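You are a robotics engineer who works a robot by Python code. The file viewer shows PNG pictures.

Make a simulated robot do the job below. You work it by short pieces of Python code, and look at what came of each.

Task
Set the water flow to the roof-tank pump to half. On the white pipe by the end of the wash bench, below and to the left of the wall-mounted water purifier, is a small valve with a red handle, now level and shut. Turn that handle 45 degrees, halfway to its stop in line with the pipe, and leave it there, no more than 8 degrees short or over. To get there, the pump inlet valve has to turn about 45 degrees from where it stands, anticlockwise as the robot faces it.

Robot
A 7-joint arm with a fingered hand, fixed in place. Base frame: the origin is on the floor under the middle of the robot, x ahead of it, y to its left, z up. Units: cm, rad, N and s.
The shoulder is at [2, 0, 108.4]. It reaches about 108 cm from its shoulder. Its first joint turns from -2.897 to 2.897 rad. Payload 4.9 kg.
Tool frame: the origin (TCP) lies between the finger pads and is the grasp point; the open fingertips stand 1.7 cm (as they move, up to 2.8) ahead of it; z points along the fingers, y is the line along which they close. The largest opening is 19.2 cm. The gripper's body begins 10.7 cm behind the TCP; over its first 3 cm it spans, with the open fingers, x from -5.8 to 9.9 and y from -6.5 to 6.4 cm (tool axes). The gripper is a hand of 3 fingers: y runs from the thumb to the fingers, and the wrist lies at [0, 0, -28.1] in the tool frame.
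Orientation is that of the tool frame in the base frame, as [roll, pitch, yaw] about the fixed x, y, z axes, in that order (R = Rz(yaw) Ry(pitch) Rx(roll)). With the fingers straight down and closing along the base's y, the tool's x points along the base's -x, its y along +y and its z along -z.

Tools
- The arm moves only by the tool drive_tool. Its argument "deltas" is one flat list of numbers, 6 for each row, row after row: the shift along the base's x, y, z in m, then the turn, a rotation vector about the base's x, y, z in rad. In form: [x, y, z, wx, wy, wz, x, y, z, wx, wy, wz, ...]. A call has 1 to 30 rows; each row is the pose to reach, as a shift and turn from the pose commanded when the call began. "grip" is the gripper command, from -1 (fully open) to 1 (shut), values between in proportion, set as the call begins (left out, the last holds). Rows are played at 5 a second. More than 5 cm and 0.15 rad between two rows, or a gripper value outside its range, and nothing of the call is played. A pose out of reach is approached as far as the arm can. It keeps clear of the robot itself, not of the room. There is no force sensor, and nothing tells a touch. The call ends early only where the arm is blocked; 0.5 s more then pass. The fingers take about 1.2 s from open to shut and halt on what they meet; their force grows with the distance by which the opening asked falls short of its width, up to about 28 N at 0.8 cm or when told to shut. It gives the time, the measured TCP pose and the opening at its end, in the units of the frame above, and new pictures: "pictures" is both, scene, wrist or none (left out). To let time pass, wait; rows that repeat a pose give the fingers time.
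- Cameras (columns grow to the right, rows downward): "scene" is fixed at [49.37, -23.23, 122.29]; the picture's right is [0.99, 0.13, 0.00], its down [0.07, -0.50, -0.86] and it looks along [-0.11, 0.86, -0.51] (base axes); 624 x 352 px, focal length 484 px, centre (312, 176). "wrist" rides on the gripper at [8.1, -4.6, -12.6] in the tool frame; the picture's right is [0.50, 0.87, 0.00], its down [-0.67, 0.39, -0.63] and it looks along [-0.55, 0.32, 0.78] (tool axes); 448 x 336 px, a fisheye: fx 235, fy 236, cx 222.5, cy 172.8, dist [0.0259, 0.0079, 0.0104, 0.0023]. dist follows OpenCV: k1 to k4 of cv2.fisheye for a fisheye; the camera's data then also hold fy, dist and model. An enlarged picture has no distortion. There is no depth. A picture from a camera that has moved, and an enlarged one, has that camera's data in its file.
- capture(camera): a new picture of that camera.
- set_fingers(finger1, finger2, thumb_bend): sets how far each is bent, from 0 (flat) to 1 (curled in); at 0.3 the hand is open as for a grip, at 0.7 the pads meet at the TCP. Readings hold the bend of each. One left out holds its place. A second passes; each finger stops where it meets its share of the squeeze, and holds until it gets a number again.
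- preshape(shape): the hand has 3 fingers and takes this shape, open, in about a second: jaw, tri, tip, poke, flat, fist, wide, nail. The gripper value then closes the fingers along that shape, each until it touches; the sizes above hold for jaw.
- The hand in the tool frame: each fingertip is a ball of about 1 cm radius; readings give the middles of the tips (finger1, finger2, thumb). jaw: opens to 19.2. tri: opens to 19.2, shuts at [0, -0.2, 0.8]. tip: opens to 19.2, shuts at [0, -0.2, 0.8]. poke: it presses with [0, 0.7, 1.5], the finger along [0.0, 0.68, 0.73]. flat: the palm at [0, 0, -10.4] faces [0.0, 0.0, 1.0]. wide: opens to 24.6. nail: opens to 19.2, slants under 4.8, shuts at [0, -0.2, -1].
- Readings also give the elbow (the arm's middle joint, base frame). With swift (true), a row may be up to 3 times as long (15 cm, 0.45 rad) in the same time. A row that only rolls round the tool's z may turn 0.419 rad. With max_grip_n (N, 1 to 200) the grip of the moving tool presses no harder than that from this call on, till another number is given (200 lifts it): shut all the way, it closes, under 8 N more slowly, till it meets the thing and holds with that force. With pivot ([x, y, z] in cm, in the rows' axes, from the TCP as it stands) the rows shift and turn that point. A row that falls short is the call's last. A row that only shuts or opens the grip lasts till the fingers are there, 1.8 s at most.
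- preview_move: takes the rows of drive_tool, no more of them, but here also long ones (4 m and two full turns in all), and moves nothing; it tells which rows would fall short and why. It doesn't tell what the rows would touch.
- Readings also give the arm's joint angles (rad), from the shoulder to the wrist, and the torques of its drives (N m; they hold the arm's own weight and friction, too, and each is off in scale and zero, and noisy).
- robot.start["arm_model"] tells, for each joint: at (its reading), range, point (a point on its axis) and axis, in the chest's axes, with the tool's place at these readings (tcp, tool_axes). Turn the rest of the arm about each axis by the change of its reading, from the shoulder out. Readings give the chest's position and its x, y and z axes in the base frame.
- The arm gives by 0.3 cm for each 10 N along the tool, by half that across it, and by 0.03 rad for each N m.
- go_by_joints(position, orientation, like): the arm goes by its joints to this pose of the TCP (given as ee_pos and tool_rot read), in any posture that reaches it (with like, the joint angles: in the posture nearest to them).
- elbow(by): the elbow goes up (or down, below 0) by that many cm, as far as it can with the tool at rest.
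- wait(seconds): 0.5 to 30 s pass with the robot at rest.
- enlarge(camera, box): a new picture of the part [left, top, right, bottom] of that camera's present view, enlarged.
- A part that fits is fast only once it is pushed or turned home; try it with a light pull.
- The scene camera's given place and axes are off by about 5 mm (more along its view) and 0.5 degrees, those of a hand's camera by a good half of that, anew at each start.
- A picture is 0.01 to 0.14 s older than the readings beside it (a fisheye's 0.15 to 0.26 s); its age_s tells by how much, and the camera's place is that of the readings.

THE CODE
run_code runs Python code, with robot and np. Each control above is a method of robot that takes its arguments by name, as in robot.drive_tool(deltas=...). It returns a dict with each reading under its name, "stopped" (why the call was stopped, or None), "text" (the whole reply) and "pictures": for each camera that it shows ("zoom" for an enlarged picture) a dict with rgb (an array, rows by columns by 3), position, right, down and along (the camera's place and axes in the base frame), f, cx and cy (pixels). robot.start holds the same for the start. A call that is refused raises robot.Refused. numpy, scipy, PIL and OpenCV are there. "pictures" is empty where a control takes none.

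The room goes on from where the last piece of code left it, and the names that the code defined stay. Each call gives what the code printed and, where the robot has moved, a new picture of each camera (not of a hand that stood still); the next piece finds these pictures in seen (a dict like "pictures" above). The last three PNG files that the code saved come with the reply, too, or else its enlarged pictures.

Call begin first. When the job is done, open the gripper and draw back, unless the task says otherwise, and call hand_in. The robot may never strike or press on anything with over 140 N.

Request:
begin()

```text
The code runs in /workdir/runs/start0.
clock: 0.0
ee_pos: [20.94, 44.79, 97.19]
tool_rot: [-3.14, -0.002, -3.141]
opening: 19.18
shape: jaw
bend: [0.3, 0.3, 0.3]
fingertips: [[9.13, 5.28, 0.8], [-9.11, 5.27, 0.84], [0.05, -10.6, 0.86]]
joint angles: [-1.309, 0.035, 0.251, 1.801, 0.0, 1.054, -0.262]
joint torques: [-0.2, -10.44, -18.26, -13.05, -0.82, -0.01, 0.04]
elbow: [4.37, 9.28, 142.85]
chest position: [0.01, 0.1, 108.31]
chest axes: [[1.0, 0.0, 0.0], [0.0, 1.0, -0.0001], [0.0, 0.0001, 1.0]]
at 0 s; pictures: scene, wrist
```

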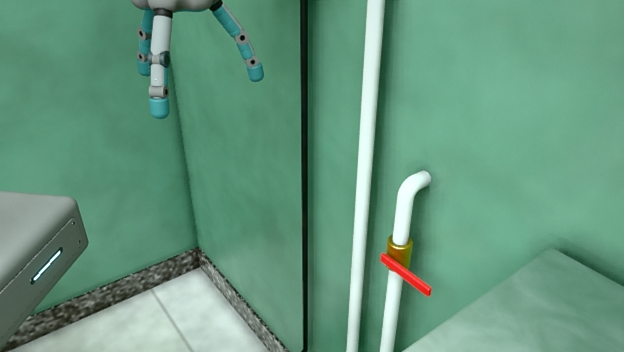

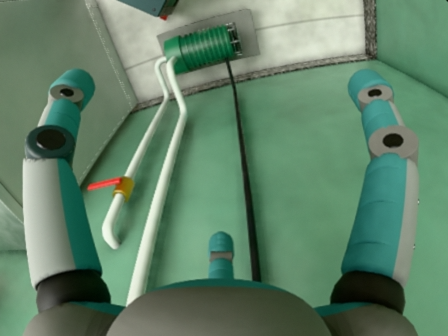

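```python
import json
print(robot.start.keys())
for k,v in robot.start.items():
    if k!='pictures': print(k, v)
for c,p in robot.start['pictures'].items():
    print(c,{k:v for k,v in p.items() if k!='rgb'})
z=robot.enlarge(camera='scene', box=[360,220,464,310])
print({k:v for k,v in z['pictures']['zoom'].items() if k!='rgb'})
zs=z['pictures']['zoom']
z2=robot.enlarge(camera='wrist', box=[70,150,170,230])
print({k:v for k,v in z2['pictures']['zoom'].items() if k!='rgb'})
zw=z2['pictures']['zoom']
```

```text
dict_keys(['stopped', 'text', 'clock', 'ee_pos', 'tool_rot', 'opening', 'shape', 'bend', 'fingertips', 'joint angles', 'joint torques', 'elbow', 'chest position', 'chest axes', 'pictures', 'arm_model'])
stopped None
text clock: 0.0
ee_pos: [20.94, 44.79, 97.19]
tool_rot: [-3.14, -0.002, -3.141]
opening: 19.18
shape: jaw
bend: [0.3, 0.3, 0.3]
fingertips: [[9.13, 5.28, 0.8], [-9.11, 5.27, 0.84], [0.05, -10.6, 0.86]]
joint angles: [-1.309, 0.035, 0.251, 1.801, 0.0, 1.054, -0.262]
joint torques: [-0.2, -10.44, -18.26, -13.05, -0.82, -0.01, 0.04]
elbow: [4.37, 9.28, 142.85]
chest position: [0.01, 0.1, 108.31]
chest axes: [[1.0, 0.0, 0.0], [0.0, 1.0, -0.0001], [0.0, 0.0001, 1.0]]
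clock 0.0
ee_pos [20.94, 44.79, 97.19]
tool_rot [-3.14, -0.002, -3.141]
opening 19.18
shape jaw
bend [0.3, 0.3, 0.3]
fingertips [[9.13, 5.28, 0.8], [-9.11, 5.27, 0.84], [0.05, -10.6, 0.86]]
joint angles [-1.309, 0.035, 0.251, 1.801, 0.0, 1.054, -0.262]
joint torques [-0.2, -10.44, -18.26, -13.05, -0.82, -0.01, 0.04]
elbow [4.37, 9.28, 142.85]
chest position [0.01, 0.1, 108.31]
chest axes [[1.0, 0.0, 0.0], [0.0, 1.0, -0.0001], [0.0, 0.0001, 1.0]]
arm_model {'at': [-1.30882, 0.03526, 0.25203, 1.80083, 0.0, 1.05348, -0.26215], 'range': [[-2.86234, 2.86234], [-1.46608, 2.05949], [-0.45379, 1.65806], [0.03491, 2.56563], [-2.86234, 2.86234], [-2.00713, 2.00713], [-3.00197, 3.00197]], 'point': [[2.0, -0.01, -17.32], [2.0, -0.01, 0.02], [2.16, 0.6, 18.1], [4.47, 9.22, 34.32], [8.02, 22.43, 31.1], [21.06, 44.71, 16.94], [21.06, 44.71, 9.94]], 'axis': [[0.0, 0.0001, -1.0], [-0.9659, 0.2591, 0.0], [-0.9659, 0.2591, 0.0], [-0.9659, 0.2591, 0.0], [0.2252, 0.8395, -0.4945], [-0.9659, 0.259, 0.0], [0.0001, 0.0, -1.0]], 'slides': [False, False, False, False, False, False, False], 'tcp': [21.06, 44.71, -11.18], 'tool_axes': [[-1.0, -0.0001, -0.0001], [-0.0001, 1.0, 0.0], [0.0001, 0.0, -1.0]]}
scene {'position': array([ 49.37, -23.23, 122.29]), 'right': array([0.9912, 0.1323, 0.    ]), 'down': array([ 0.0669, -0.5011, -0.8628]), 'along': array([-0.1142,  0.8552, -0.5055]), 'f': 483.6, 'cx': 312.0, 'cy': 176.0, 'age_s': 0.072}
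wrist {'position': array([ 13.01,  40.06, 109.72]), 'right': array([-5.018e-01,  8.650e-01,  8.000e-04]), 'down': array([0.6709, 0.3886, 0.6316]), 'along': array([ 0.546 ,  0.3174, -0.7754]), 'f': 235.0, 'cx': 222.5, 'cy': 172.8, 'fy': 236.0, 'dist': array([0.0259, 0.0079, 0.0104, 0.0023]), 'model': 'fisheye', 'age_s': 0.17}
{'position': array([ 49.37, -23.23, 122.29]), 'right': array([0.9912, 0.1323, 0.    ]), 'down': array([ 0.0669, -0.5011, -0.8628]), 'along': array([-0.1142,  0.8552, -0.5055]), 'f': 1891.2, 'cx': -79.1, 'cy': -172.1, 'age_s': 0.072}
{'position': array([ 13.01,  40.06, 109.72]), 'right': array([-5.018e-01,  8.650e-01,  8.000e-04]), 'down': array([0.6709, 0.3886, 0.6316]), 'along': array([ 0.546 ,  0.3174, -0.7754]), 'f': 839.0, 'cx': 638.5, 'cy': 151.4, 'age_s': 0.17}
at 0 s; pictures: 002_zoom.png, 003_zoom.png
```

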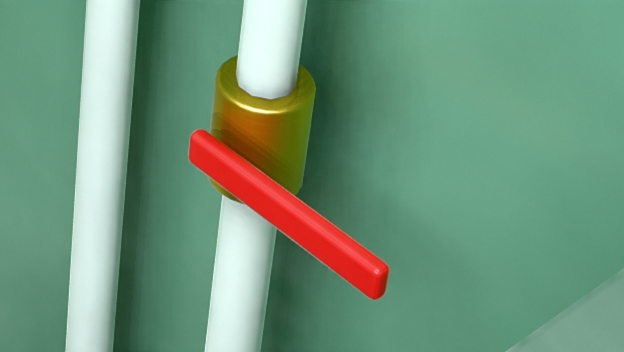

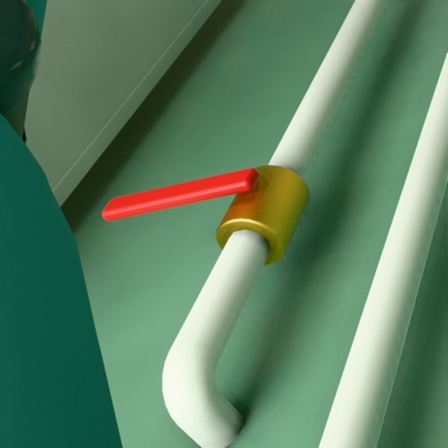

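```python
import cv2
from scipy.spatial.transform import Rotation as Rot
def ray(p,u,v):
    if p.get('model')=='fisheye':
        K=np.array([[p['f'],0,p['cx']],[0,p['fy'],p['cy']],[0,0,1]])
        x,y=cv2.fisheye.undistortPoints(np.array([[[u,v]]],float),K,np.array(p['dist']))[0,0]
    else:
        x=(u-p['cx'])/p['f']; y=(v-p['cy'])/p.get('fy',p['f'])
    d=p['right']*x+p['down']*y+p['along']
    return np.array(p['position']),d/np.linalg.norm(d)
def tri(rays):
    A=np.zeros((3,3));b=np.zeros(3)
    for o,d in rays:
        M=np.eye(3)-np.outer(d,d);A+=M;b+=M@o
    X=np.linalg.solve(A,b)
    return X,[round(float(np.linalg.norm(np.cross(X-o,d))),2) for o,d in rays]
def proj(p,X):
    d=np.array(X,float)-p['position']; c=np.array([d@p['right'],d@p['down'],d@p['along']])
    if p.get('model')=='fisheye':
        r=np.hypot(c[0],c[1]); th=np.arctan2(r,c[2]); k=p['dist']
        td=th*(1+k[0]*th**2+k[1]*th**4+k[2]*th**6+k[3]*th**8)
        return np.array([p['cx']+p['f']*td*c[0]/r,p['cy']+p['fy']*td*c[1]/r])
    return np.array([p['cx']+p['f']*c[0]/c[2],p['cy']+p.get('fy',p['f'])*c[1]/c[2]])
np.set_printoptions(precision=3,suppress=True)
for n,a,b in [('hubend',(199,147),(254,179)),('tip',(379,281),(108,209)),('bodytop',(266,82),(243,246))]:
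    print(n,tri([ray(zs,*a),ray(zw,*b)]))
from PIL import Image
Image.fromarray(robot.start['pictures']['scene']['rgb']).resize((1248,704),Image.LANCZOS).save('s.png')
Image.fromarray(robot.start['pictures']['wrist']['rgb']).resize((1120,840),Image.LANCZOS).save('w.png')
```

```text
hubend (array([52.518, 36.879, 72.569]), [0.19, 0.19])
tip (array([59.102, 29.886, 72.79 ]), [0.18, 0.18])
bodytop (array([54.989, 37.849, 75.409]), [0.13, 0.13])
at 0 s; pictures: s.png, w.png
```

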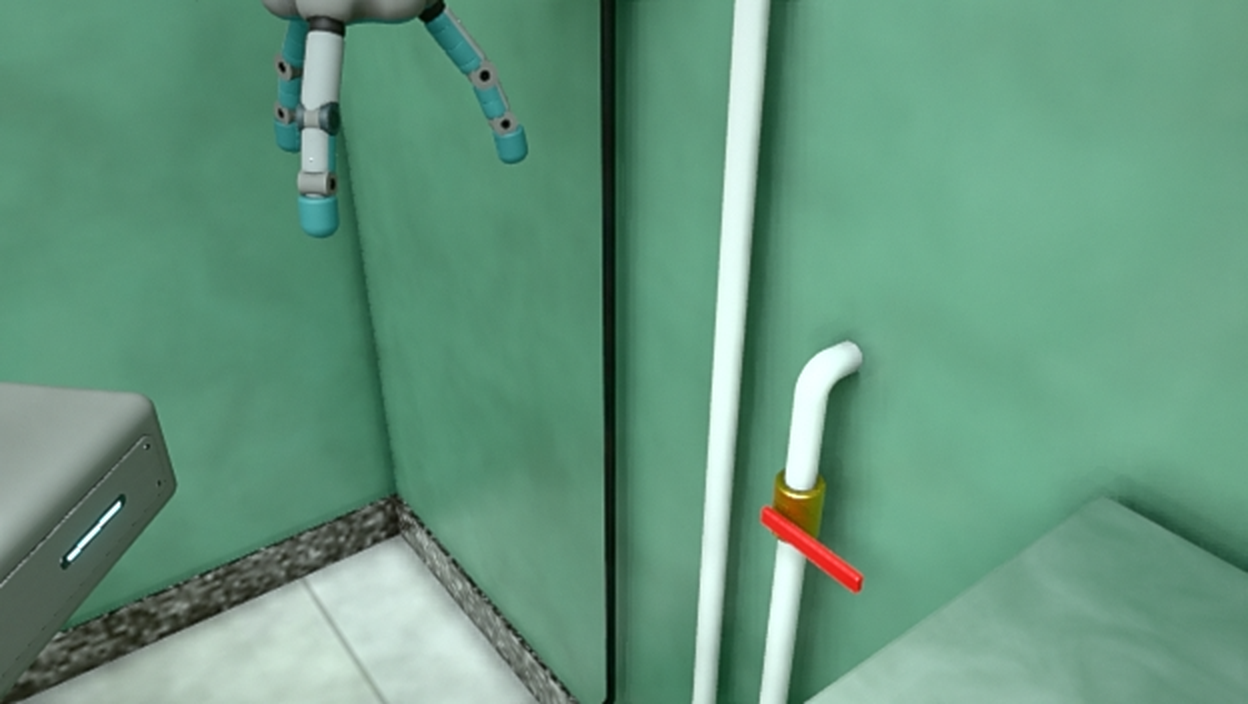

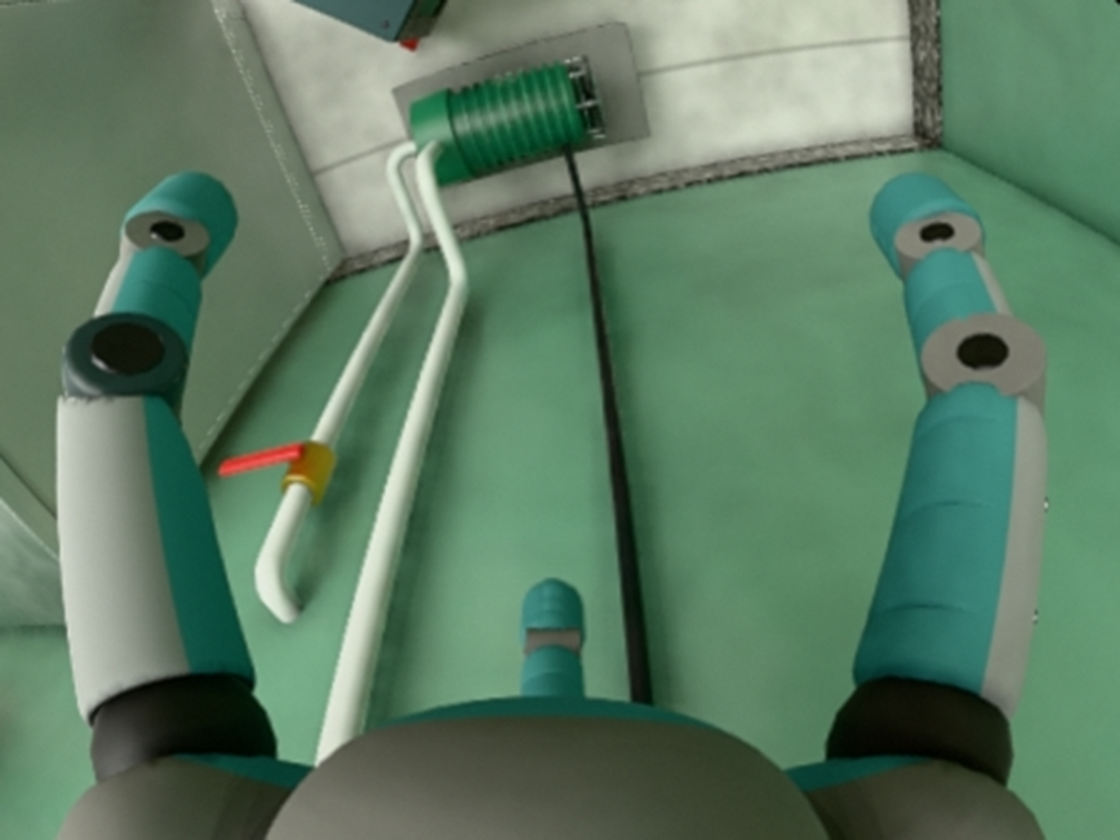

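```python
S0=robot.start['pictures']['scene'];W0=robot.start['pictures']['wrist']
def plane(r,p0,n):
    o,d=r; n=np.array(n,float); return o+d*((np.array(p0)-o)@n)/(d@n)
print('pipe in wall',tri([ray(S0,428,177),ray(W0,116,246)]))
# floor line along wall
a=plane(ray(W0,330/2.5,280/2.5),[0,0,8],[0,0,1]); b=plane(ray(W0,935/2.5,150/2.5),[0,0,8],[0,0,1]); print(a,b,np.degrees(np.arctan2(*(a-b)[1::-1])))
print('corner',tri([ray(S0,199,248),ray(W0,940/2.5,150/2.5)]))
n=np.array([0.728,0.685,0]); 
pw=tri([ray(S0,428,177),ray(W0,116,246)])[0]
c=plane(ray(S0,552,248),pw,n);print('bench corner',c)
print('bench edge',plane(ray(S0,402,351),c,[0,0,1]),plane(ray(S0,623,288),c,[0,0,1]))
print(plane(ray(W0,30/2.5,520/2.5),c,[0,0,1]))
for uv in [(0,192),(75,198),(88,243),(0,350)]:
    print(ray(S0,*uv))
```

```text
pipe in wall (array([58.242, 40.95 , 85.293]), [0.24, 0.24])
[73.813 24.368  8.   ] [ -9.68  109.072   8.   ] -45.41223167693142
corner (array([ -9.468, 107.679,  11.483]), [0.18, 0.18])
bench corner [72.049 26.276 85.203]
bench edge [53.655  8.449 85.203] [77.697 20.109 85.203]
[61.238 15.951 85.203]
(array([ 49.37, -23.23, 122.29]), array([-0.631,  0.633, -0.449]))
(array([ 49.37, -23.23, 122.29]), array([-0.536,  0.689, -0.489]))
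(array([ 49.37, -23.23, 122.29]), array([-0.508,  0.652, -0.563]))
(array([ 49.37, -23.23, 122.29]), array([-0.587,  0.474, -0.656]))
at 0 s; pictures: none, as the robot has not moved
```

```python
state={'r':robot.start}
def pose(r=None):
    r=r or state['r']
    return np.array(r['ee_pos'],float),Rot.from_euler('xyz',r['tool_rot'])
def rows_to(p,R,step=3.0,astep=0.1):
    p0,R0=pose(); dp=np.array(p)-p0; w=(R*R0.inv()).as_rotvec()
    N=int(max(1,np.ceil(np.linalg.norm(dp)/step),np.ceil(np.linalg.norm(w)/astep)))
    return [list(dp*k/N/100)+list(w*k/N) for k in range(1,N+1)]
def flat(rows): return [float(x) for r in rows for x in r]
def show(r):
    print({k:r.get(k) for k in ['stopped','clock','ee_pos','tool_rot','opening','fingertips','joint angles','joint torques','elbow']})
def go(p,R,step=3.0,astep=0.1,**kw):
    r=robot.drive_tool(deltas=flat(rows_to(p,R,step,astep)),**kw); state['r']=r; show(r); return r
def frame(yaw):
    n=np.array([np.cos(yaw),np.sin(yaw),0]); t=np.array([np.sin(yaw),-np.cos(yaw),0]); return n,t
n,t=frame(np.radians(44.3)); up=np.array([0,0,1.])
Rf=Rot.from_matrix(np.column_stack([-t,up,n]))
hub=np.array([53.3,36.1,72.7])
pv=hub+3*t-17*n+3*up
print(pv,Rf.as_euler('xyz'))
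rows=rows_to(pv,Rf);print(len(rows))
print(robot.preview_move(deltas=flat(rows))['text'])
```

```text
[43.228 22.08  75.7  ] [1.571 0.    2.344]
18
would fall short: row 16, 17, 18 (row 16: joint 3, 7 at its end (1 is at the shoulder); short by 2.1 cm and 0.105 rad; another posture of the arm reaches the last pose)
fingertips at the last pose, as now bent (base frame): [[37.6, 29.1, 81.0], [50.3, 16.0, 81.0], [43.9, 22.6, 65.1]]
at 0 s; pictures: scene, wrist
```

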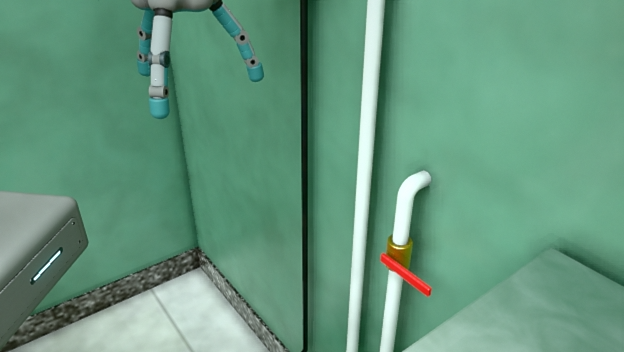

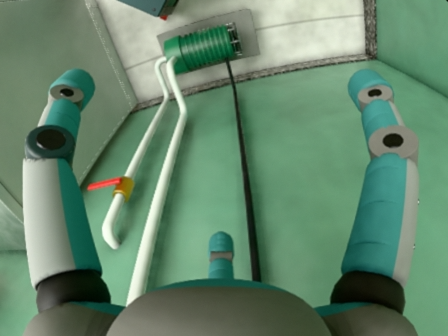

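```python
am=robot.start['arm_model']; ch=np.array(robot.start['chest position'])
def fk(q):
    pts=[np.array(p,float) for p in am['point']]; ax=[np.array(a,float) for a in am['axis']]
    R=np.eye(3); T=np.zeros(3); out=[]
    for i in range(7):
        out.append(R@pts[i]+T+ch)
        Ri=Rot.from_rotvec(ax[i]/np.linalg.norm(ax[i])*(q[i]-am['at'][i])).as_matrix()
        T=R@(pts[i]-Ri@pts[i])+T; R=R@Ri
    return R@np.array(am['tcp'])+T+ch, Rot.from_matrix(R@np.array(am['tool_axes']).T), np.array(out)
from scipy.optimize import least_squares
lo,hi=np.array(am['range']).T
def ik(p,R,q0):
    def f(q):
        pp,RR,_=fk(q); return np.r_[pp-p,30*(RR*R.inv()).as_rotvec(),0.02*(q-q0)]
    s=least_squares(f,np.clip(q0,lo+1e-3,hi-1e-3),bounds=(lo,hi)); return s.x,np.linalg.norm(s.fun[:6])
q0=np.array(robot.start['joint angles'])
def Rt(tilt,roll=0):  # tilt down, roll anticlockwise as facing wall
    return Rot.from_rotvec(-n*np.radians(roll))*Rot.from_rotvec(-t*np.radians(tilt))*Rf
print(Rt(20).as_matrix()[:,2], Rt(0,45).apply([-1,0,0]))
for tilt in [0,15,30,45]:
    for back in [15,0]:
      for roll in ([0] if back else [0,45]):
        R=Rt(tilt,roll); p=hub+Rot.from_rotvec(-n*np.radians(roll)).apply(6*t)-back*R.as_matrix()[:,2]
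        q,e=ik(p,R,q0); print(tilt,back,roll,q,round(e,2),fk(q)[2][[3,5]].round(0).tolist())
        if back: print('   ',robot.preview_move(deltas=flat(rows_to(p,R)))['text'].split('\n')[0])
```

```text
[ 0.673  0.656 -0.342] [ 0.494 -0.506  0.707]
0 15 0 [-0.314  0.589  1.217  1.568 -0.47  -1.778 -0.104] 0.0 [[27.0, 8.0, 115.0], [27.0, 2.0, 73.0]]
    would fall short: row 13, 14, 15, 16, 17, 18 (row 13: the arm would meet the robot's body; short by 0.9 cm and 0.035 rad; another posture of the arm reaches the last pose)
0 0 0 [-0.506  0.781  0.932  1.406 -0.267 -1.549  0.006] 0.0 [[28.0, 15.0, 115.0], [37.0, 12.0, 73.0]]
0 0 45 [-0.555  0.6    1.005  1.478 -0.218 -1.514 -0.773] 0.0 [[26.0, 15.0, 119.0], [36.0, 13.0, 77.0]]
15 15 0 [-0.346  0.21   1.124  1.902 -0.419 -1.394 -0.04 ] 0.0 [[23.0, 8.0, 126.0], [28.0, 3.0, 84.0]]
    every row is in reach
15 0 0 [-0.513  0.573  0.896  1.584 -0.268 -1.224  0.024] 0.0 [[27.0, 14.0, 121.0], [38.0, 13.0, 80.0]]
15 0 45 [-0.705  0.467  0.944  1.599  0.123 -1.257 -0.819] 0.0 [[22.0, 17.0, 123.0], [33.0, 18.0, 82.0]]
30 15 0 [-0.41   0.019  0.842  2.151 -0.395 -0.927  0.057] 0.0 [[17.0, 7.0, 135.0], [31.0, 6.0, 94.0]]
    every row is in reach
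30 0 0 [-0.53   0.451  0.779  1.714 -0.279 -0.856  0.062] 0.0 [[25.0, 13.0, 127.0], [40.0, 15.0, 87.0]]
30 0 45 [-0.818  0.461  0.73   1.706  0.488 -0.99  -0.979] 0.0 [[20.0, 19.0, 128.0], [32.0, 23.0, 87.0]]
45 15 0 [-0.471  0.035  0.489  2.258 -0.502 -0.453  0.242] 0.0 [[14.0, 6.0, 140.0], [36.0, 11.0, 103.0]]
    every row is in reach
45 0 0 [-0.551  0.434  0.601  1.784 -0.347 -0.476  0.153] 0.0 [[23.0, 13.0, 131.0], [43.0, 18.0, 93.0]]
45 0 45 [-0.633  0.186  1.018  1.636 -2.548  0.786  1.993] 0.0 [[19.0, 13.0, 129.0], [32.0, 29.0, 91.0]]
at 0 s; pictures: scene, wrist
```

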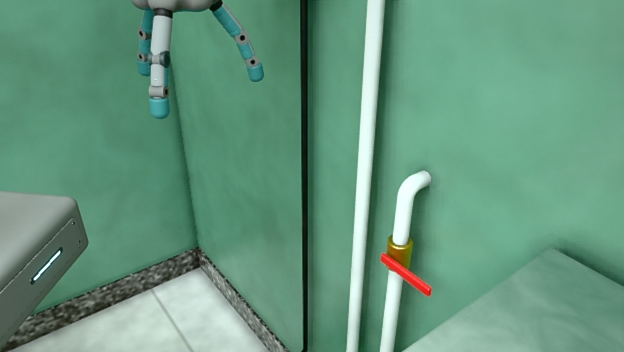

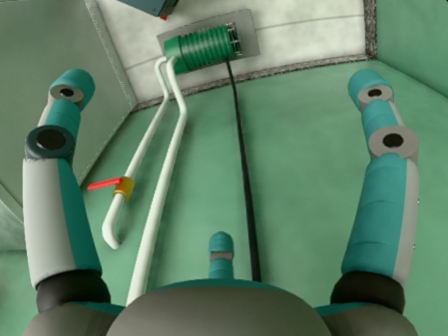

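```python
R=Rt(20); p=hub+4*t-16*R.as_matrix()[:,2]
print(p, robot.preview_move(deltas=flat(rows_to(p,R)))['text'])
r=go(p,R,step=2.5,astep=0.08,grip=-0.5)
```

```text
[45.333 22.736 78.172] every row is in reach
fingertips at the last pose, as now bent (base frame): [[40.9, 31.0, 82.9], [53.6, 17.9, 82.9], [43.4, 20.7, 67.9]]
{'stopped': None, 'clock': 4.7, 'ee_pos': [45.59, 22.75, 78.13], 'tool_rot': [1.919, 0.0, 2.343], 'opening': 14.22, 'fingertips': [[7.11, 4.06, 0.81], [-7.11, 4.05, 0.85], [0.01, -8.21, 0.81]], 'joint angles': [-0.002, -0.452, 1.658, 1.557, 2.224, 0.97, -2.824], 'joint torques': [-0.62, -6.01, -17.02, -6.12, 0.53, 1.97, -0.03], 'elbow': [12.36, 0.25, 127.38]}
at 5 s; pictures: scene, wrist
```

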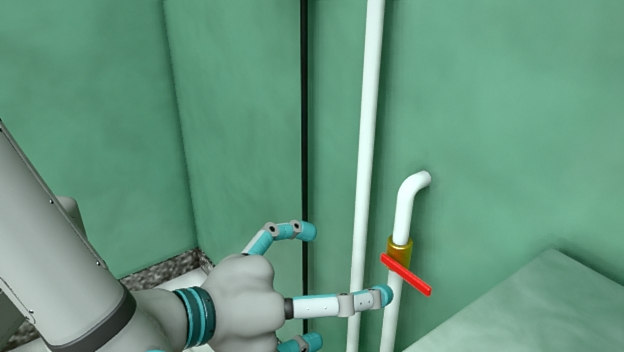

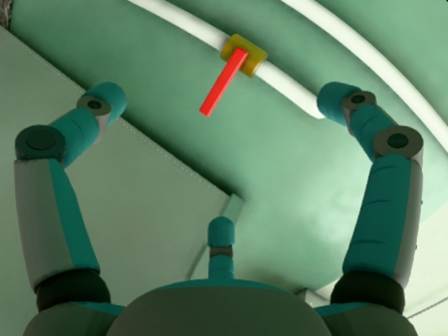

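```python
W1=seen['wrist']
z=robot.enlarge(camera='wrist', box=[180,25,280,125]); zw1=z['pictures']['zoom']
print({k:v for k,v in zw1.items() if k!='rgb'})
Image.fromarray(zw1['rgb']).resize((896,896),Image.LANCZOS).save('zw1.png')
Image.fromarray(zs['rgb']).resize((1248,704),Image.LANCZOS).save('zs.png')
Image.fromarray(zw['rgb']).resize((896,896),Image.LANCZOS).save('zw.png')
```

```text
{'position': array([30.26, 18.93, 78.05]), 'right': array([-0.138,  0.564,  0.814]), 'down': array([ 0.138, -0.803,  0.579]), 'along': array([0.981, 0.192, 0.033]), 'f': 857.9, 'cx': 191.1, 'cy': 624.0, 'age_s': 0.183}
at 5 s; pictures: zw1.png, zs.png, zw.png
```

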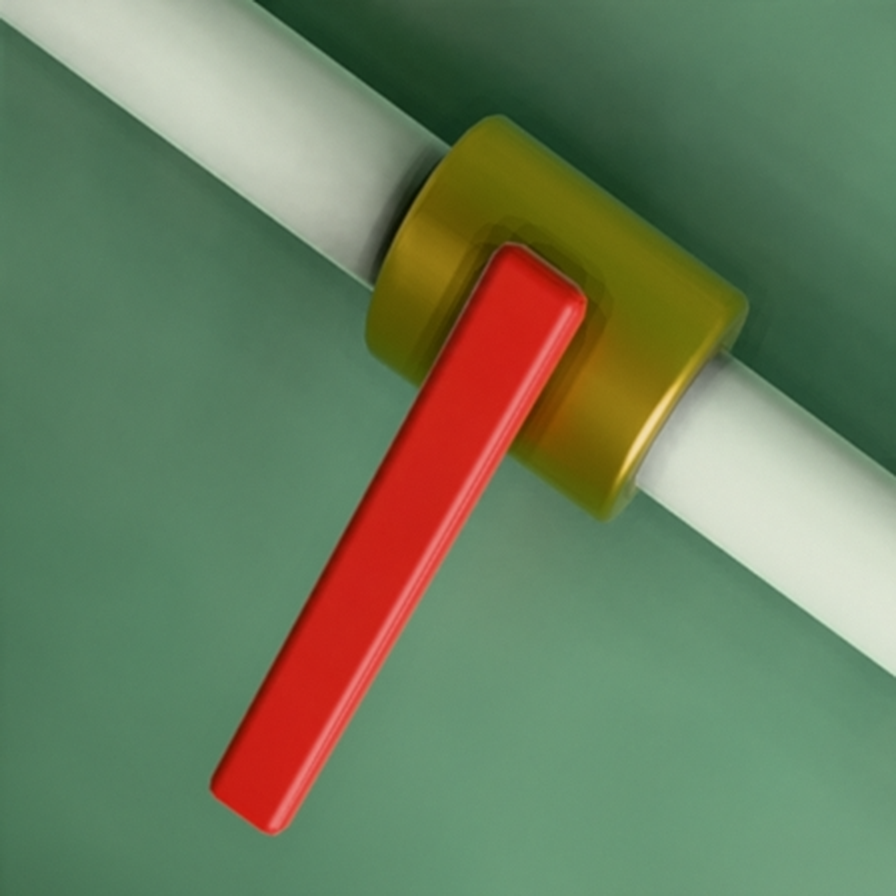

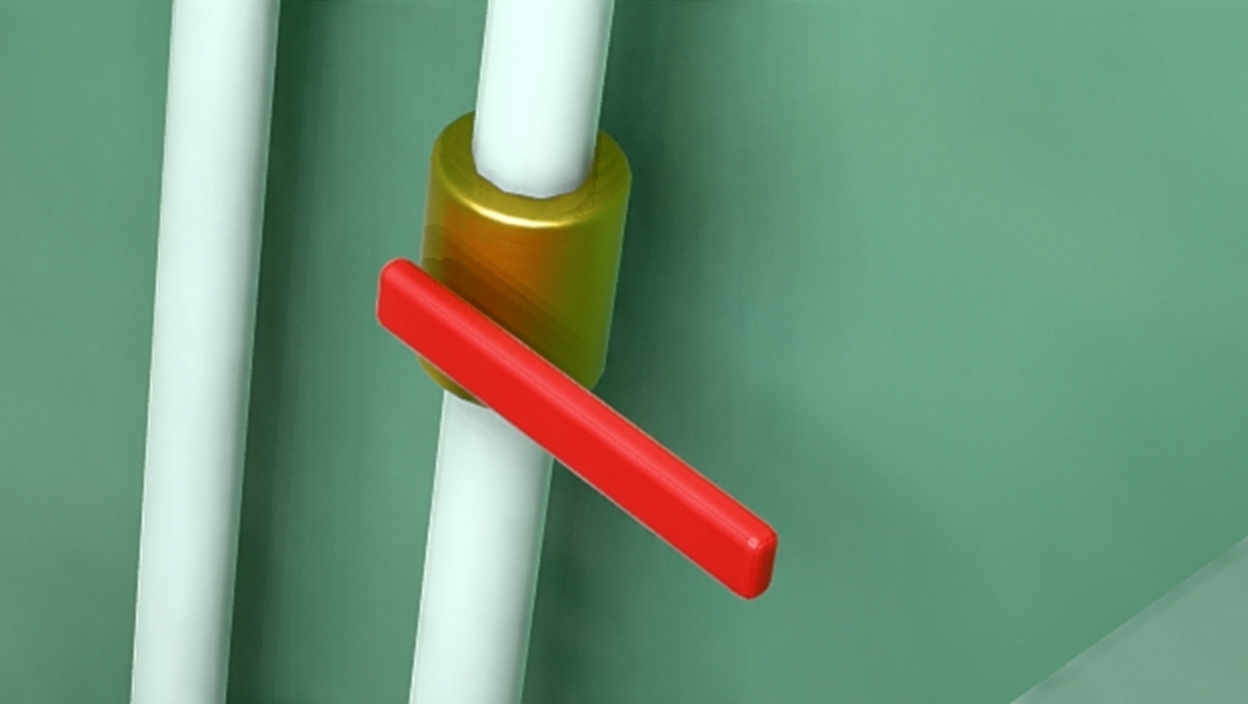

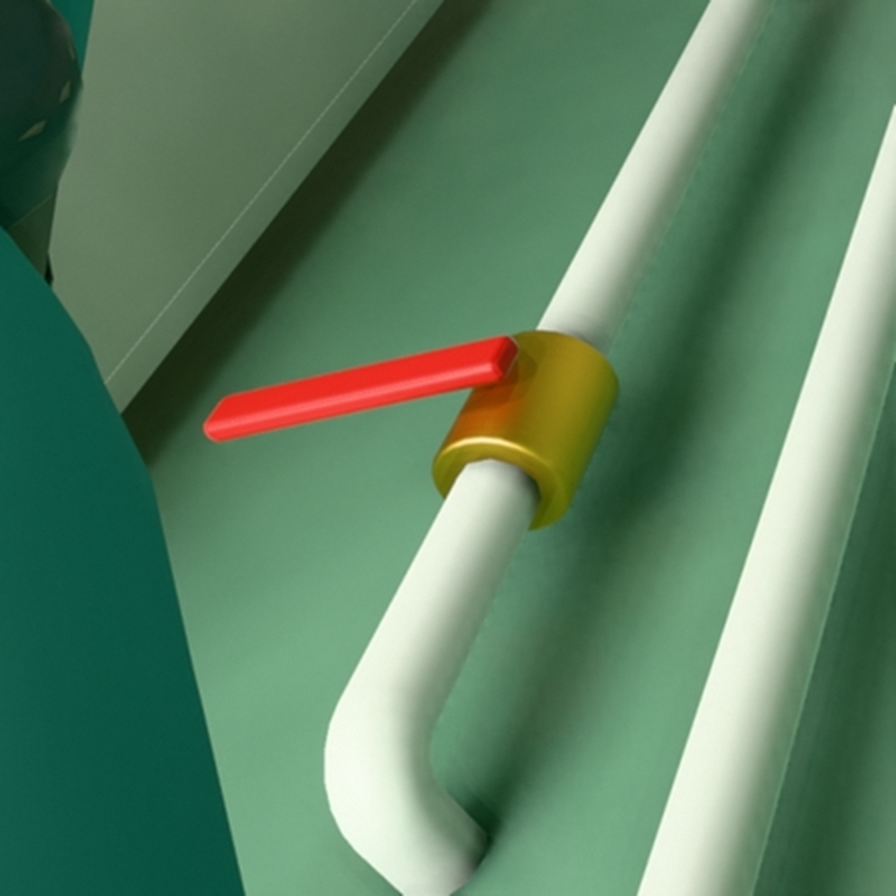

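```python
def redmask(p):
    a=p['rgb'].astype(float)
    m=((a[...,0]>120)&(a[...,0]>2.2*a[...,1])&(a[...,2]>0.45*a[...,1])&(a[...,0]>2*a[...,2])).astype(np.uint8)
    m=cv2.morphologyEx(m,cv2.MORPH_OPEN,np.ones((3,3),np.uint8))
    k,l,s,_=cv2.connectedComponentsWithStats(m); i=1+np.argmax(s[1:,4]); return (l==i).astype(np.uint8)
def hullpts(p):
    m=redmask(p); ys,xs=np.nonzero(m); return cv2.convexHull(np.c_[xs,ys].astype(np.int32))[:,0]+0.5
angs=np.linspace(0,2*np.pi,72,endpoint=False); D=np.c_[np.cos(angs),np.sin(angs)]
def boxpts(c,yaw,ang,L,H,T,rr=0.2):
    nn,tt=frame(yaw); e1=tt*np.cos(ang)+up*np.sin(ang); e2=-tt*np.sin(ang)+up*np.cos(ang)
    return np.array([c+a*(L/2-rr)*e1+b*(H/2-rr)*e2+d*(T/2-rr)*nn for a in(-1,1) for b in(-1,1) for d in(-1,1)])
def sil_res(p,h,P,rr=0.2,off=(0,0)):
    uv=np.array([proj(p,x) for x in P])+off; dep=(P-p['position'])@p['along']
    sup=(uv@D.T+(rr*p['f']/dep)[:,None]).max(0)
    return (sup-((h@D.T).max(0)+0.5))*dep.mean()/p['f']
views=[zs,zw,zw1]; hs=[hullpts(v) for v in views]
def f(x):
    P=boxpts(x[:3],x[3],x[4],*x[5:8]); out=[]
    for i,(v,h) in enumerate(zip(views,hs)):
        o=x[8+2*i:10+2*i]; dep=(x[:3]-v['position'])@v['along']
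        out+=list(sil_res(v,h,P,off=o*v['f']/dep)/0.1)+list(o/[0.7,0.45,0.35][i])
    return out
s=least_squares(f,np.r_[55.8,33.4,72.7,np.radians(44),0,10,1.6,0.7,np.zeros(6)]); x=s.x
print(x[:3],np.degrees(x[3:5]),x[5:8],x[8:],np.std(s.fun))
ims=[]
for v,h in zip(views,hs):
    a=v['rgb'].copy(); cv2.polylines(a,[h.astype(np.int32)],True,(0,0,255),1); ims.append(cv2.copyMakeBorder(a,0,448-a.shape[0],0,0,0))
Image.fromarray(np.hstack(ims)).save('fit.png')
```

```text
[56.024 33.007 72.635] [45.14  -0.382] [9.745 1.492 0.64 ] [-0.145 -0.446  0.318 -0.146  0.034 -0.08 ] 0.3607947597819344
at 5 s; pictures: fit.png
```

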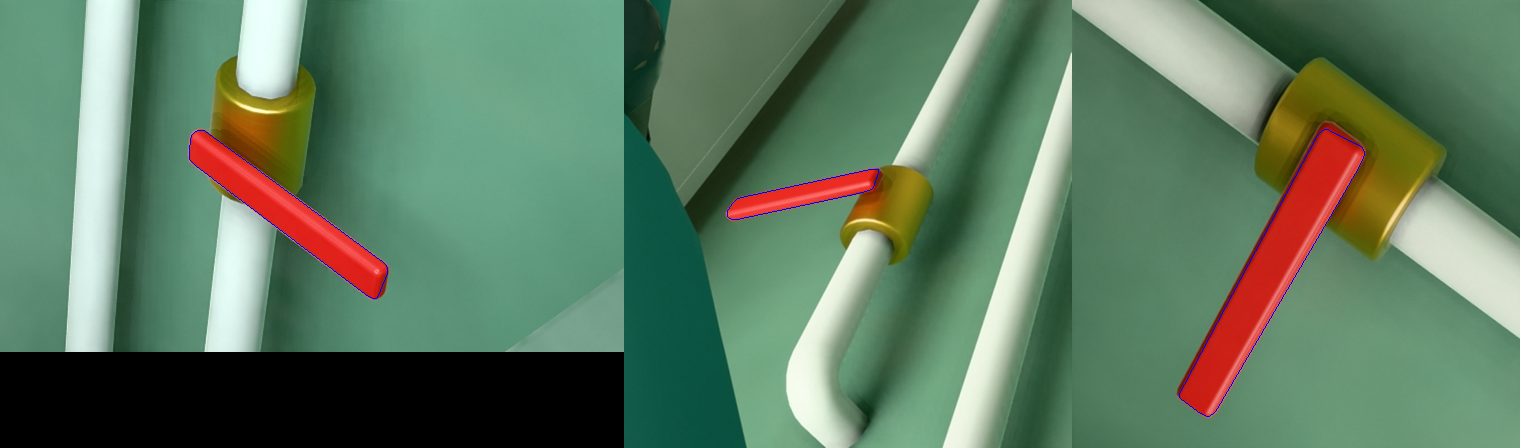

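```python
def redmask(p):
    a=p['rgb'].astype(float)
    m=((a[...,0]>75)&(a[...,0]>2.2*a[...,1])&(a[...,2]>0.4*a[...,1])&(a[...,0]>2*a[...,2])).astype(np.uint8)
    m=cv2.morphologyEx(m,cv2.MORPH_OPEN,np.ones((3,3),np.uint8))
    k,l,s,_=cv2.connectedComponentsWithStats(m); i=1+np.argmax(s[1:,4]); return (l==i).astype(np.uint8)
hs=[hullpts(v) for v in views]
s=least_squares(f,x); x=s.x
print(x[:3],np.degrees(x[3:5]),x[5:8],x[8:],np.std(s.fun))
n,t=frame(np.radians(45.0))
rs=[]
for i,(v,uv) in enumerate(zip(views,[(262.5,130),(263,215),(278.5,158.5)])):
    dep=(x[:3]-v['position'])@v['along']; o=x[8+2*i:10+2*i]*v['f']/dep
    rs.append(ray(v,*(np.array(uv)-o)))
B,e=tri(rs); print(B,e,'rel to handle centre t,n,z',(B-x[:3])@t,(B-x[:3])@n,(B-x[:3])[2])
ims=[]
for v,h in zip(views,hs):
    a=v['rgb'].copy(); cv2.polylines(a,[h.astype(np.int32)],True,(0,0,255),1); ims.append(cv2.copyMakeBorder(a,0,448-a.shape[0],0,0,0))
Image.fromarray(np.hstack(ims)).save('fit.png')
Rf=Rot.from_matrix(np.column_stack([-t,up,n]))
hub=x[:3]+((B-x[:3])@t)*t; print('hub',hub)
# check the straight route in the present posture
Rg=Rt(10); pg=hub+6.5*t
print(robot.preview_move(deltas=flat(rows_to(pg,Rg)))['text'])
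rows=rows_to(pg,Rg); p0,R0=pose()
for a in np.arange(5,46,5):
    Q=Rot.from_rotvec(-n*np.radians(a)); rows.append(list((hub+Q.apply(pg-hub)-p0)/100)+list((Q*Rg*R0.inv()).as_rotvec()))
print(len(rows),robot.preview_move(deltas=flat(rows))['text'])
```

```text
[56.064 33.013 72.659] [44.934 -0.193] [9.777 1.507 0.627] [-0.183 -0.425  0.362 -0.19   0.014 -0.127] 0.30546427821433586
[55.31  37.863 72.579] [0.08, 0.12, 0.16] rel to handle centre t,n,z -3.9627213670503627 2.896452155920853 -0.07911421692220699
hub [53.261 35.815 72.659]
every row is in reach
fingertips at the last pose, as now bent (base frame): [[53.8, 37.2, 76.6], [63.8, 27.2, 76.6], [57.3, 30.7, 64.5]]
15 would fall short: row 9, 10, 11, 12, 13, 14, 15 (row 9: joint 3, 7 at its end (1 is at the shoulder); short by 0.7 cm and 0.122 rad; another posture of the arm reaches the last pose)
fingertips at the last pose, as now bent (base frame): [[51.9, 39.0, 75.0], [59.0, 31.9, 85.1], [60.0, 27.9, 71.5]]
at 5 s; pictures: scene, wrist, fit.png
```

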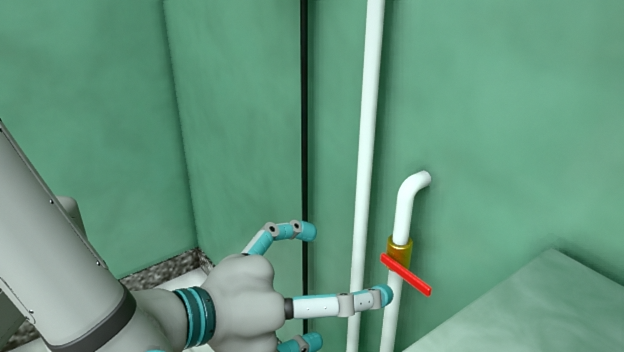

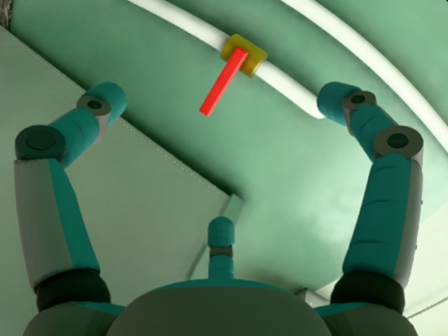

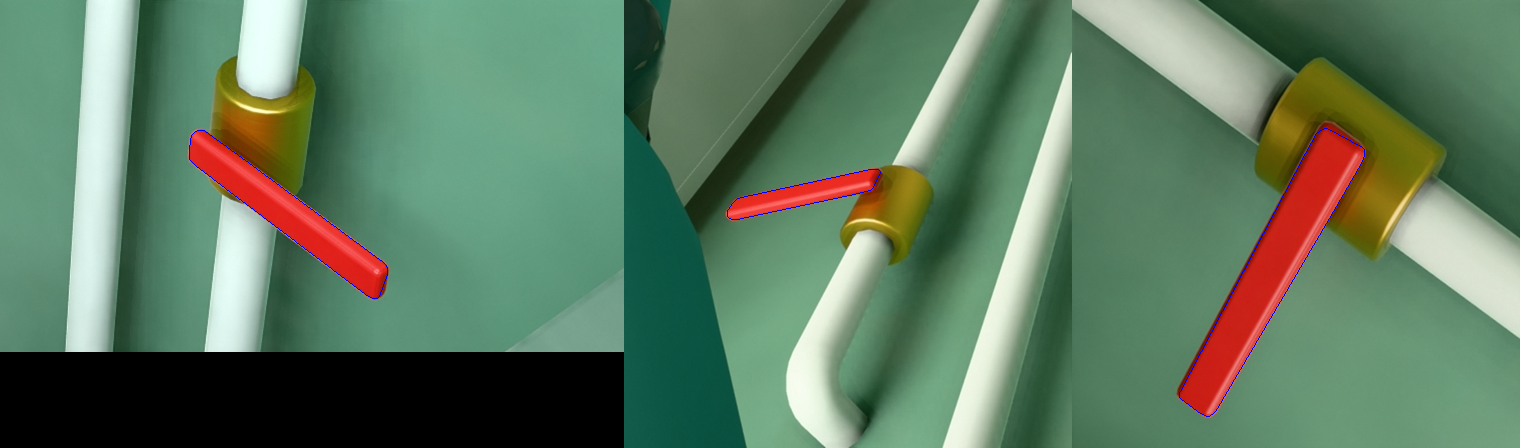

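```python
z=robot.enlarge(camera='wrist', box=[170,160,290,280]); zb=z['pictures']['zoom']
X,e=tri([ray(S0,552,248),ray(W1,243,198)]); print(X,e,(X-hub)@t,(X-hub)@n)
def Rw(tilt,yaw,roll=0):
    return Rot.from_rotvec(-n*np.radians(roll))*Rot.from_rotvec(up*np.radians(-yaw))*Rt(tilt)*Rot.from_rotvec([0,0,np.pi])
p0,R0=pose()
p1=p0-3*t
rows=[list((p1-p0)*min(1,k/3)/100)+list(R0.apply([0,0,1])*np.pi*k/12*0.999) for k in range(1,13)]
print(robot.preview_move(deltas=flat(rows))['text'])
for tilt,yaw in [(0,0),(0,8),(8,8)]:
    Rg=Rw(tilt,yaw); pg=hub+7*t; rr=list(rows)
    def add(p,R): rr.append(list((p-p0)/100)+list((R*R0.inv()).as_rotvec()))
    add(pg-7*n,Rg); add(pg,Rg)
    for a in [15,30,45,52]:
        Q=Rot.from_rotvec(-n*np.radians(a)); add(hub+Q.apply(pg-hub),Q*Rg)
    Q=Rot.from_rotvec(-n*np.radians(45)); add(hub+Q.apply(pg-hub)-7*n,Q*Rg)
    print(tilt,yaw,robot.preview_move(deltas=flat(rr))['text'])
Image.fromarray(zb['rgb']).save('zb.png')
```

```text
[71.929 25.707 85.302] [0.27, 0.27] 20.347767550902788 6.052445473458989
every row is in reach
fingertips at the last pose, as now bent (base frame): [[47.8, 19.3, 74.1], [37.9, 29.4, 74.0], [45.9, 27.3, 85.6]]
0 0 every row is in reach
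fingertips at the last pose, as now bent (base frame): [[57.8, 22.3, 79.8], [50.7, 29.3, 69.7], [48.1, 32.0, 83.4]]
0 8 would fall short: row 13, 15, 16, 17, 18, 19 (row 13: joint 3, 5, 7 at its end (1 is at the shoulder); short by 5.8 cm and 3.229 rad; another posture of the arm reaches the last pose)
fingertips at the last pose, as now bent (base frame): [[57.2, 21.5, 79.8], [51.5, 30.0, 69.8], [48.2, 31.9, 83.5]]
8 8 would fall short: row 13, 14, 15 (row 13: joint 3, 7 at its end (1 is at the shoulder); short by 5.5 cm and 3.072 rad; another posture of the arm reaches the last pose)
fingertips at the last pose, as now bent (base frame): [[56.7, 21.1, 79.7], [51.1, 29.6, 69.7], [49.2, 32.5, 83.5]]
at 5 s; pictures: scene, wrist, zb.png
```

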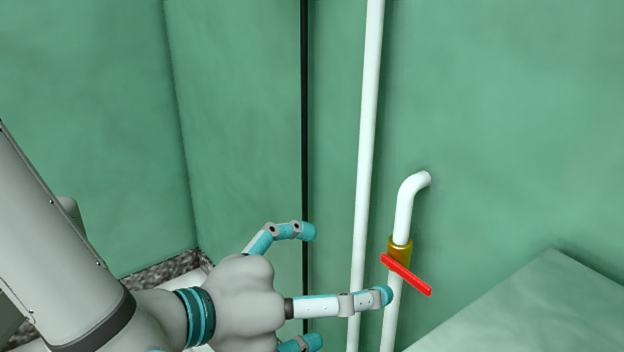

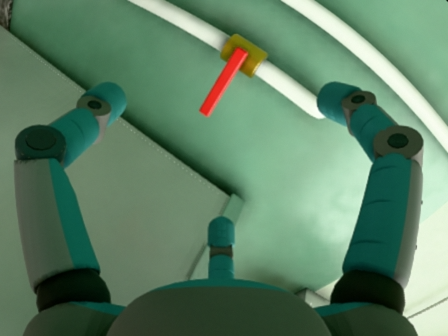

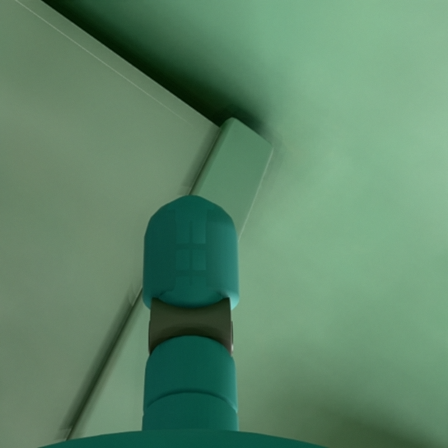

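```python
r=robot.drive_tool(deltas=flat(rows),grip=0.45); state['r']=r; show(r)
for tilt,yaw in [(0,0),(0,8),(8,8)]:
    p0,R0=pose()
    Rg=Rw(tilt,yaw); pg=hub+7*t; rr=[]
    add(pg-7*n,Rg); add(pg,Rg)
    for a in [15,30,45,52]:
        Q=Rot.from_rotvec(-n*np.radians(a)); add(hub+Q.apply(pg-hub),Q*Rg)
    Q=Rot.from_rotvec(-n*np.radians(45)); add(hub+Q.apply(pg-hub)-7*n,Q*Rg)
    print(tilt,yaw,Rg.as_matrix()[:,2]@t,robot.preview_move(deltas=flat(rr))['text'])
```

```text
Traceback (most recent call last):
  File "code11", line 1, in <module>
    r=robot.drive_tool(deltas=flat(rows),grip=0.45); state['r']=r; show(r)
Refused: row 1 steps farther than a row can; nothing moved
at 5 s; pictures: scene, wrist
```

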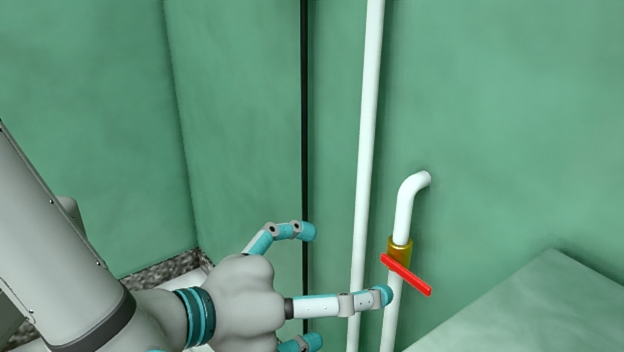

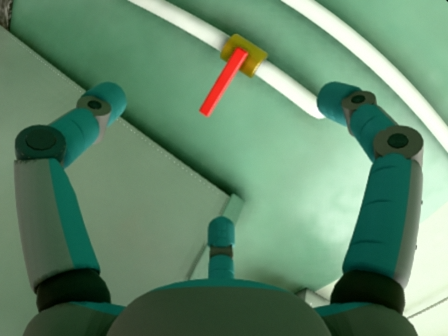

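```python
p0,R0=pose(); p1=p0-2*t
rows=[list((p1-p0)*min(1,k/6)/100)+list(R0.apply([0,0,1])*np.pi*k/24*0.999) for k in range(1,25)]
print(robot.preview_move(deltas=flat(rows))['text'])
r=robot.drive_tool(deltas=flat(rows),grip=0.45); state['r']=r; show(r)
for tilt,yaw in [(0,0),(0,8),(8,8)]:
    p0,R0=pose()
    Rg=Rw(tilt,yaw); pg=hub+7*t; rr=[]
    add(pg-7*n,Rg); add(pg,Rg)
    for a in [15,30,45,52]:
        Q=Rot.from_rotvec(-n*np.radians(a)); add(hub+Q.apply(pg-hub),Q*Rg)
    Q=Rot.from_rotvec(-n*np.radians(45)); add(hub+Q.apply(pg-hub)-7*n,Q*Rg)
    print(tilt,yaw,Rg.as_matrix()[:,2]@t,robot.preview_move(deltas=flat(rr))['text'])
```

```text
every row is in reach
fingertips at the last pose, as now bent (base frame): [[48.5, 18.5, 74.1], [38.6, 28.7, 74.0], [46.6, 26.6, 85.6]]
{'stopped': None, 'clock': 9.9, 'ee_pos': [43.99, 24.16, 78.13], 'tool_rot': [-1.924, 0.001, -0.795], 'opening': 5.2, 'fingertips': [[3.08, 1.78, 0.81], [-3.06, 1.79, 0.85], [-0.01, -3.62, 0.82]], 'joint angles': [-0.031, 0.065, 1.11, 1.854, 2.365, 1.136, 0.087], 'joint torques': [-0.68, -8.45, -13.51, -3.13, 0.16, 2.31, -0.06], 'elbow': [21.61, 0.7, 129.88]}
0 0 1.1102230246251565e-16 every row is in reach
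fingertips at the last pose, as now bent (base frame): [[54.9, 25.4, 78.6], [51.8, 28.5, 74.2], [50.6, 29.6, 80.2]]
0 8 0.13917310096006558 every row is in reach
fingertips at the last pose, as now bent (base frame): [[54.6, 25.1, 78.6], [52.2, 28.7, 74.3], [50.7, 29.6, 80.3]]
8 8 0.13781867790849972 every row is in reach
fingertips at the last pose, as now bent (base frame): [[54.5, 24.8, 78.5], [52.0, 28.5, 74.2], [51.1, 29.8, 80.2]]
at 10 s; pictures: scene, wrist
```

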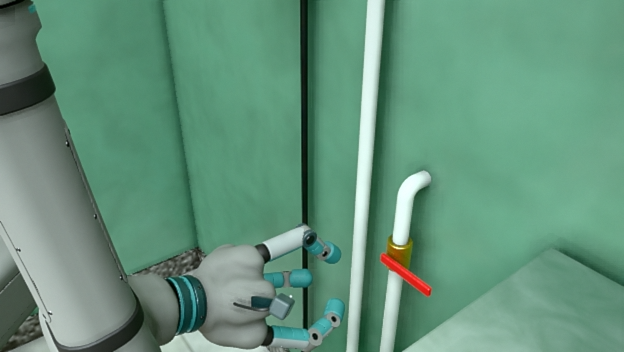

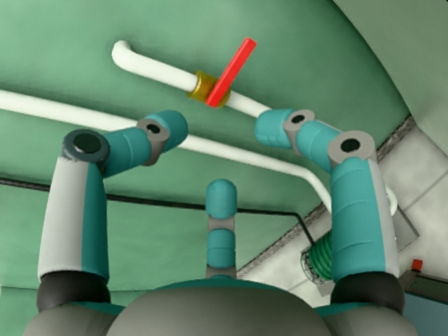

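```python
zw2=robot.enlarge(camera='wrist', box=[175,25,275,125])['pictures']['zoom']
Rg=Rw(0,4); pg=hub+6.6*t
r=go(pg-6*n,Rg,step=1.5,astep=0.05)
W=robot.capture(camera='wrist')['pictures']['wrist']
uv=proj(W,hub+4*t); print(uv)
zw3=robot.enlarge(camera='wrist', box=[int(uv[0]-65),int(uv[1]-65),int(uv[0]+65),int(uv[1]+65)])['pictures']['zoom']
```

```text
{'stopped': None, 'clock': 12.0, 'ee_pos': [53.69, 26.94, 72.69], 'tool_rot': [-1.566, -0.005, -0.857], 'opening': 5.2, 'fingertips': [[3.08, 1.78, 0.81], [-3.06, 1.79, 0.85], [-0.01, -3.62, 0.82]], 'joint angles': [-0.093, 0.62, 1.22, 1.203, 2.519, 1.494, 0.054], 'joint torques': [-0.36, -12.72, -12.75, -3.04, 0.18, 2.24, -0.07], 'elbow': [28.94, 2.52, 114.45]}
[207.355 146.682]
at 12 s; pictures: scene, wrist, 032_zoom.png, 035_zoom.png
```

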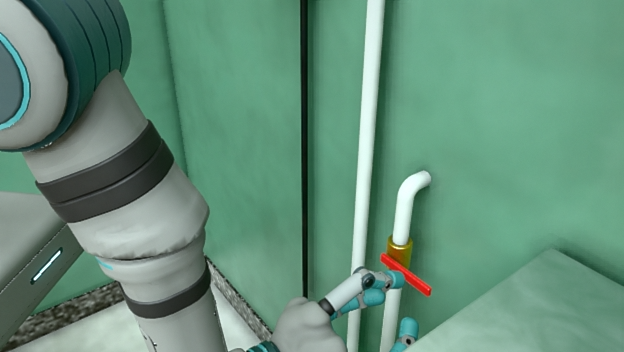

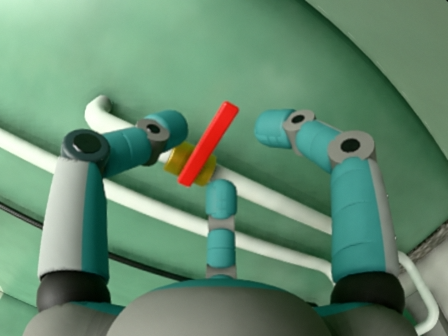

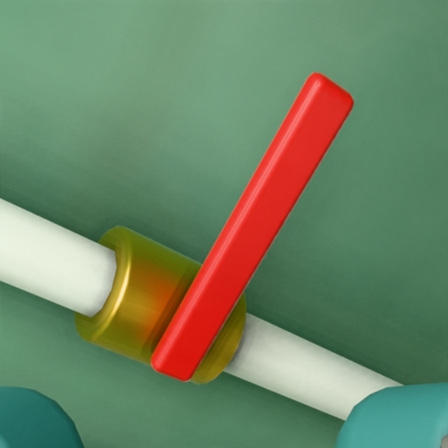

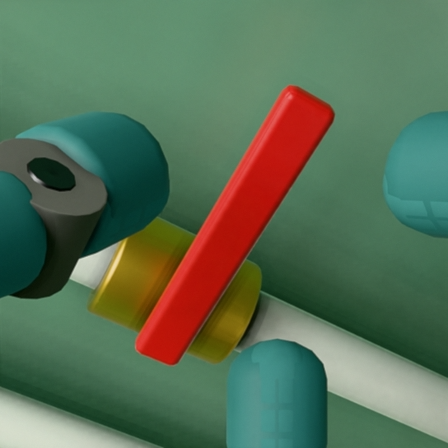

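```python
views=[zs,zw,zw1,zw2,zw3]; hs=[hullpts(v) for v in views]
def corr(v,e):  # camera-frame correction: shift (3) and turn (3)
    M=np.column_stack([v['right'],v['down'],v['along']]); M2=M@Rot.from_rotvec(e[3:6]).as_matrix()
    w=dict(v); w['position']=v['position']+M@e[:3]; w['right'],w['down'],w['along']=M2.T; return w
def f2(x):
    P=boxpts(x[:3],x[3],x[4],*x[5:8]); es=x[8:14]; ew=x[14:20]
    out=list(es/[.4,.4,.7,.009,.009,.009])+list(ew/[.25,.25,.35,.005,.005,.005])
    for i,(v,h) in enumerate(zip(views,hs)):
        o=x[20+2*i:22+2*i]; dep=(x[:3]-v['position'])@v['along']
        out+=list(sil_res(corr(v,es if i==0 else ew),h,P,off=o*v['f']/dep)/0.12)+list(o/0.1)
    return out
s=least_squares(f2,np.r_[x[:8],np.zeros(22)]); y=s.x
C=np.linalg.inv(s.jac.T@s.jac); print(y[:3],np.degrees(y[3:5]),y[5:8],'\n',y[8:14],y[14:20],y[20:],np.std(s.fun),np.sqrt(np.diag(C))[:5])
rs=[ray(corr(v,y[8:14] if i==0 else y[14:20]),*uv) for i,(v,uv) in enumerate(zip(views,[(262.5,130),(263,215),(278.5,158.5),(161,305),(176,290)]))]
B,e=tri(rs); print(B,e,(B-y[:3])@t,(B-y[:3])@n,(B-y[:3])[2])
hub2=y[:3]+((B-y[:3])@t)*t; print(hub2,hub2-hub)
```

```text
[55.829 33.011 72.669] [44.735 -0.108] [9.824 1.477 0.64 ] 
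 [-0.013  0.097  0.106 -0.005 -0.001 -0.002] [ 0.013  0.064 -0.34  -0.    -0.002  0.   ] [ 0.001 -0.008  0.035  0.04  -0.052 -0.072  0.13   0.038 -0.143 -0.052] 0.3072976501191572 [0.113 0.11  0.079 0.005 0.004]
[55.074 37.898 72.587] [0.06, 0.09, 0.2, 0.15, 0.16] -3.988647189512289 2.9222045723314896 -0.08165141975193535
[53.008 35.831 72.669] [-0.253  0.016  0.01 ]
at 12 s; pictures: none, as the robot has not moved
```

```python
hub=np.array([53.02,35.83,72.65]); n,t=frame(np.radians(44.9)); Rf=Rot.from_matrix(np.column_stack([-t,up,n]))
Rg=Rw(0,1); pg=hub+6.1*t-0.55*n-0.55*up
r=go(pg-4*n,Rg,step=1.0,astep=0.03)
r=go(pg,Rg,step=0.7,astep=0.03)
print(pg)
def tips():
    p,R=pose(); P=p+R.apply(np.array(state['r']['fingertips']))-hub
    return np.c_[P@t,P@up,P@n]
print(tips())
z=robot.enlarge(camera='scene', box=[350,220,470,320])
```

```text
{'stopped': None, 'clock': 12.8, 'ee_pos': [54.15, 28.18, 72.03], 'tool_rot': [-1.575, 0.003, -0.81], 'opening': 5.2, 'fingertips': [[3.08, 1.78, 0.81], [-3.06, 1.79, 0.85], [-0.01, -3.62, 0.82]], 'joint angles': [-0.106, 0.654, 1.196, 1.161, 2.484, 1.464, 0.08], 'joint torques': [0.2, -13.3, -13.57, -3.29, 0.21, 2.25, -0.03], 'elbow': [28.95, 2.84, 113.9]}
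{'stopped': None, 'clock': 14.5, 'ee_pos': [57.01, 31.06, 72.26], 'tool_rot': [-1.565, -0.002, -0.801], 'opening': 5.2, 'fingertips': [[3.08, 1.78, 0.81], [-3.06, 1.79, 0.85], [-0.01, -3.62, 0.82]], 'joint angles': [-0.168, 0.702, 1.15, 1.094, 2.531, 1.414, 0.108], 'joint torques': [-0.51, -13.53, -14.81, -5.37, 0.37, 2.24, 0.02], 'elbow': [29.5, 4.34, 113.65]}
[56.936 31.121 72.1  ]
[[ 9.29  -2.159  0.237]
 [ 3.151 -2.181  0.362]
 [ 6.189  3.235  0.258]]
at 14 s; pictures: scene, wrist, 039_zoom.png
```

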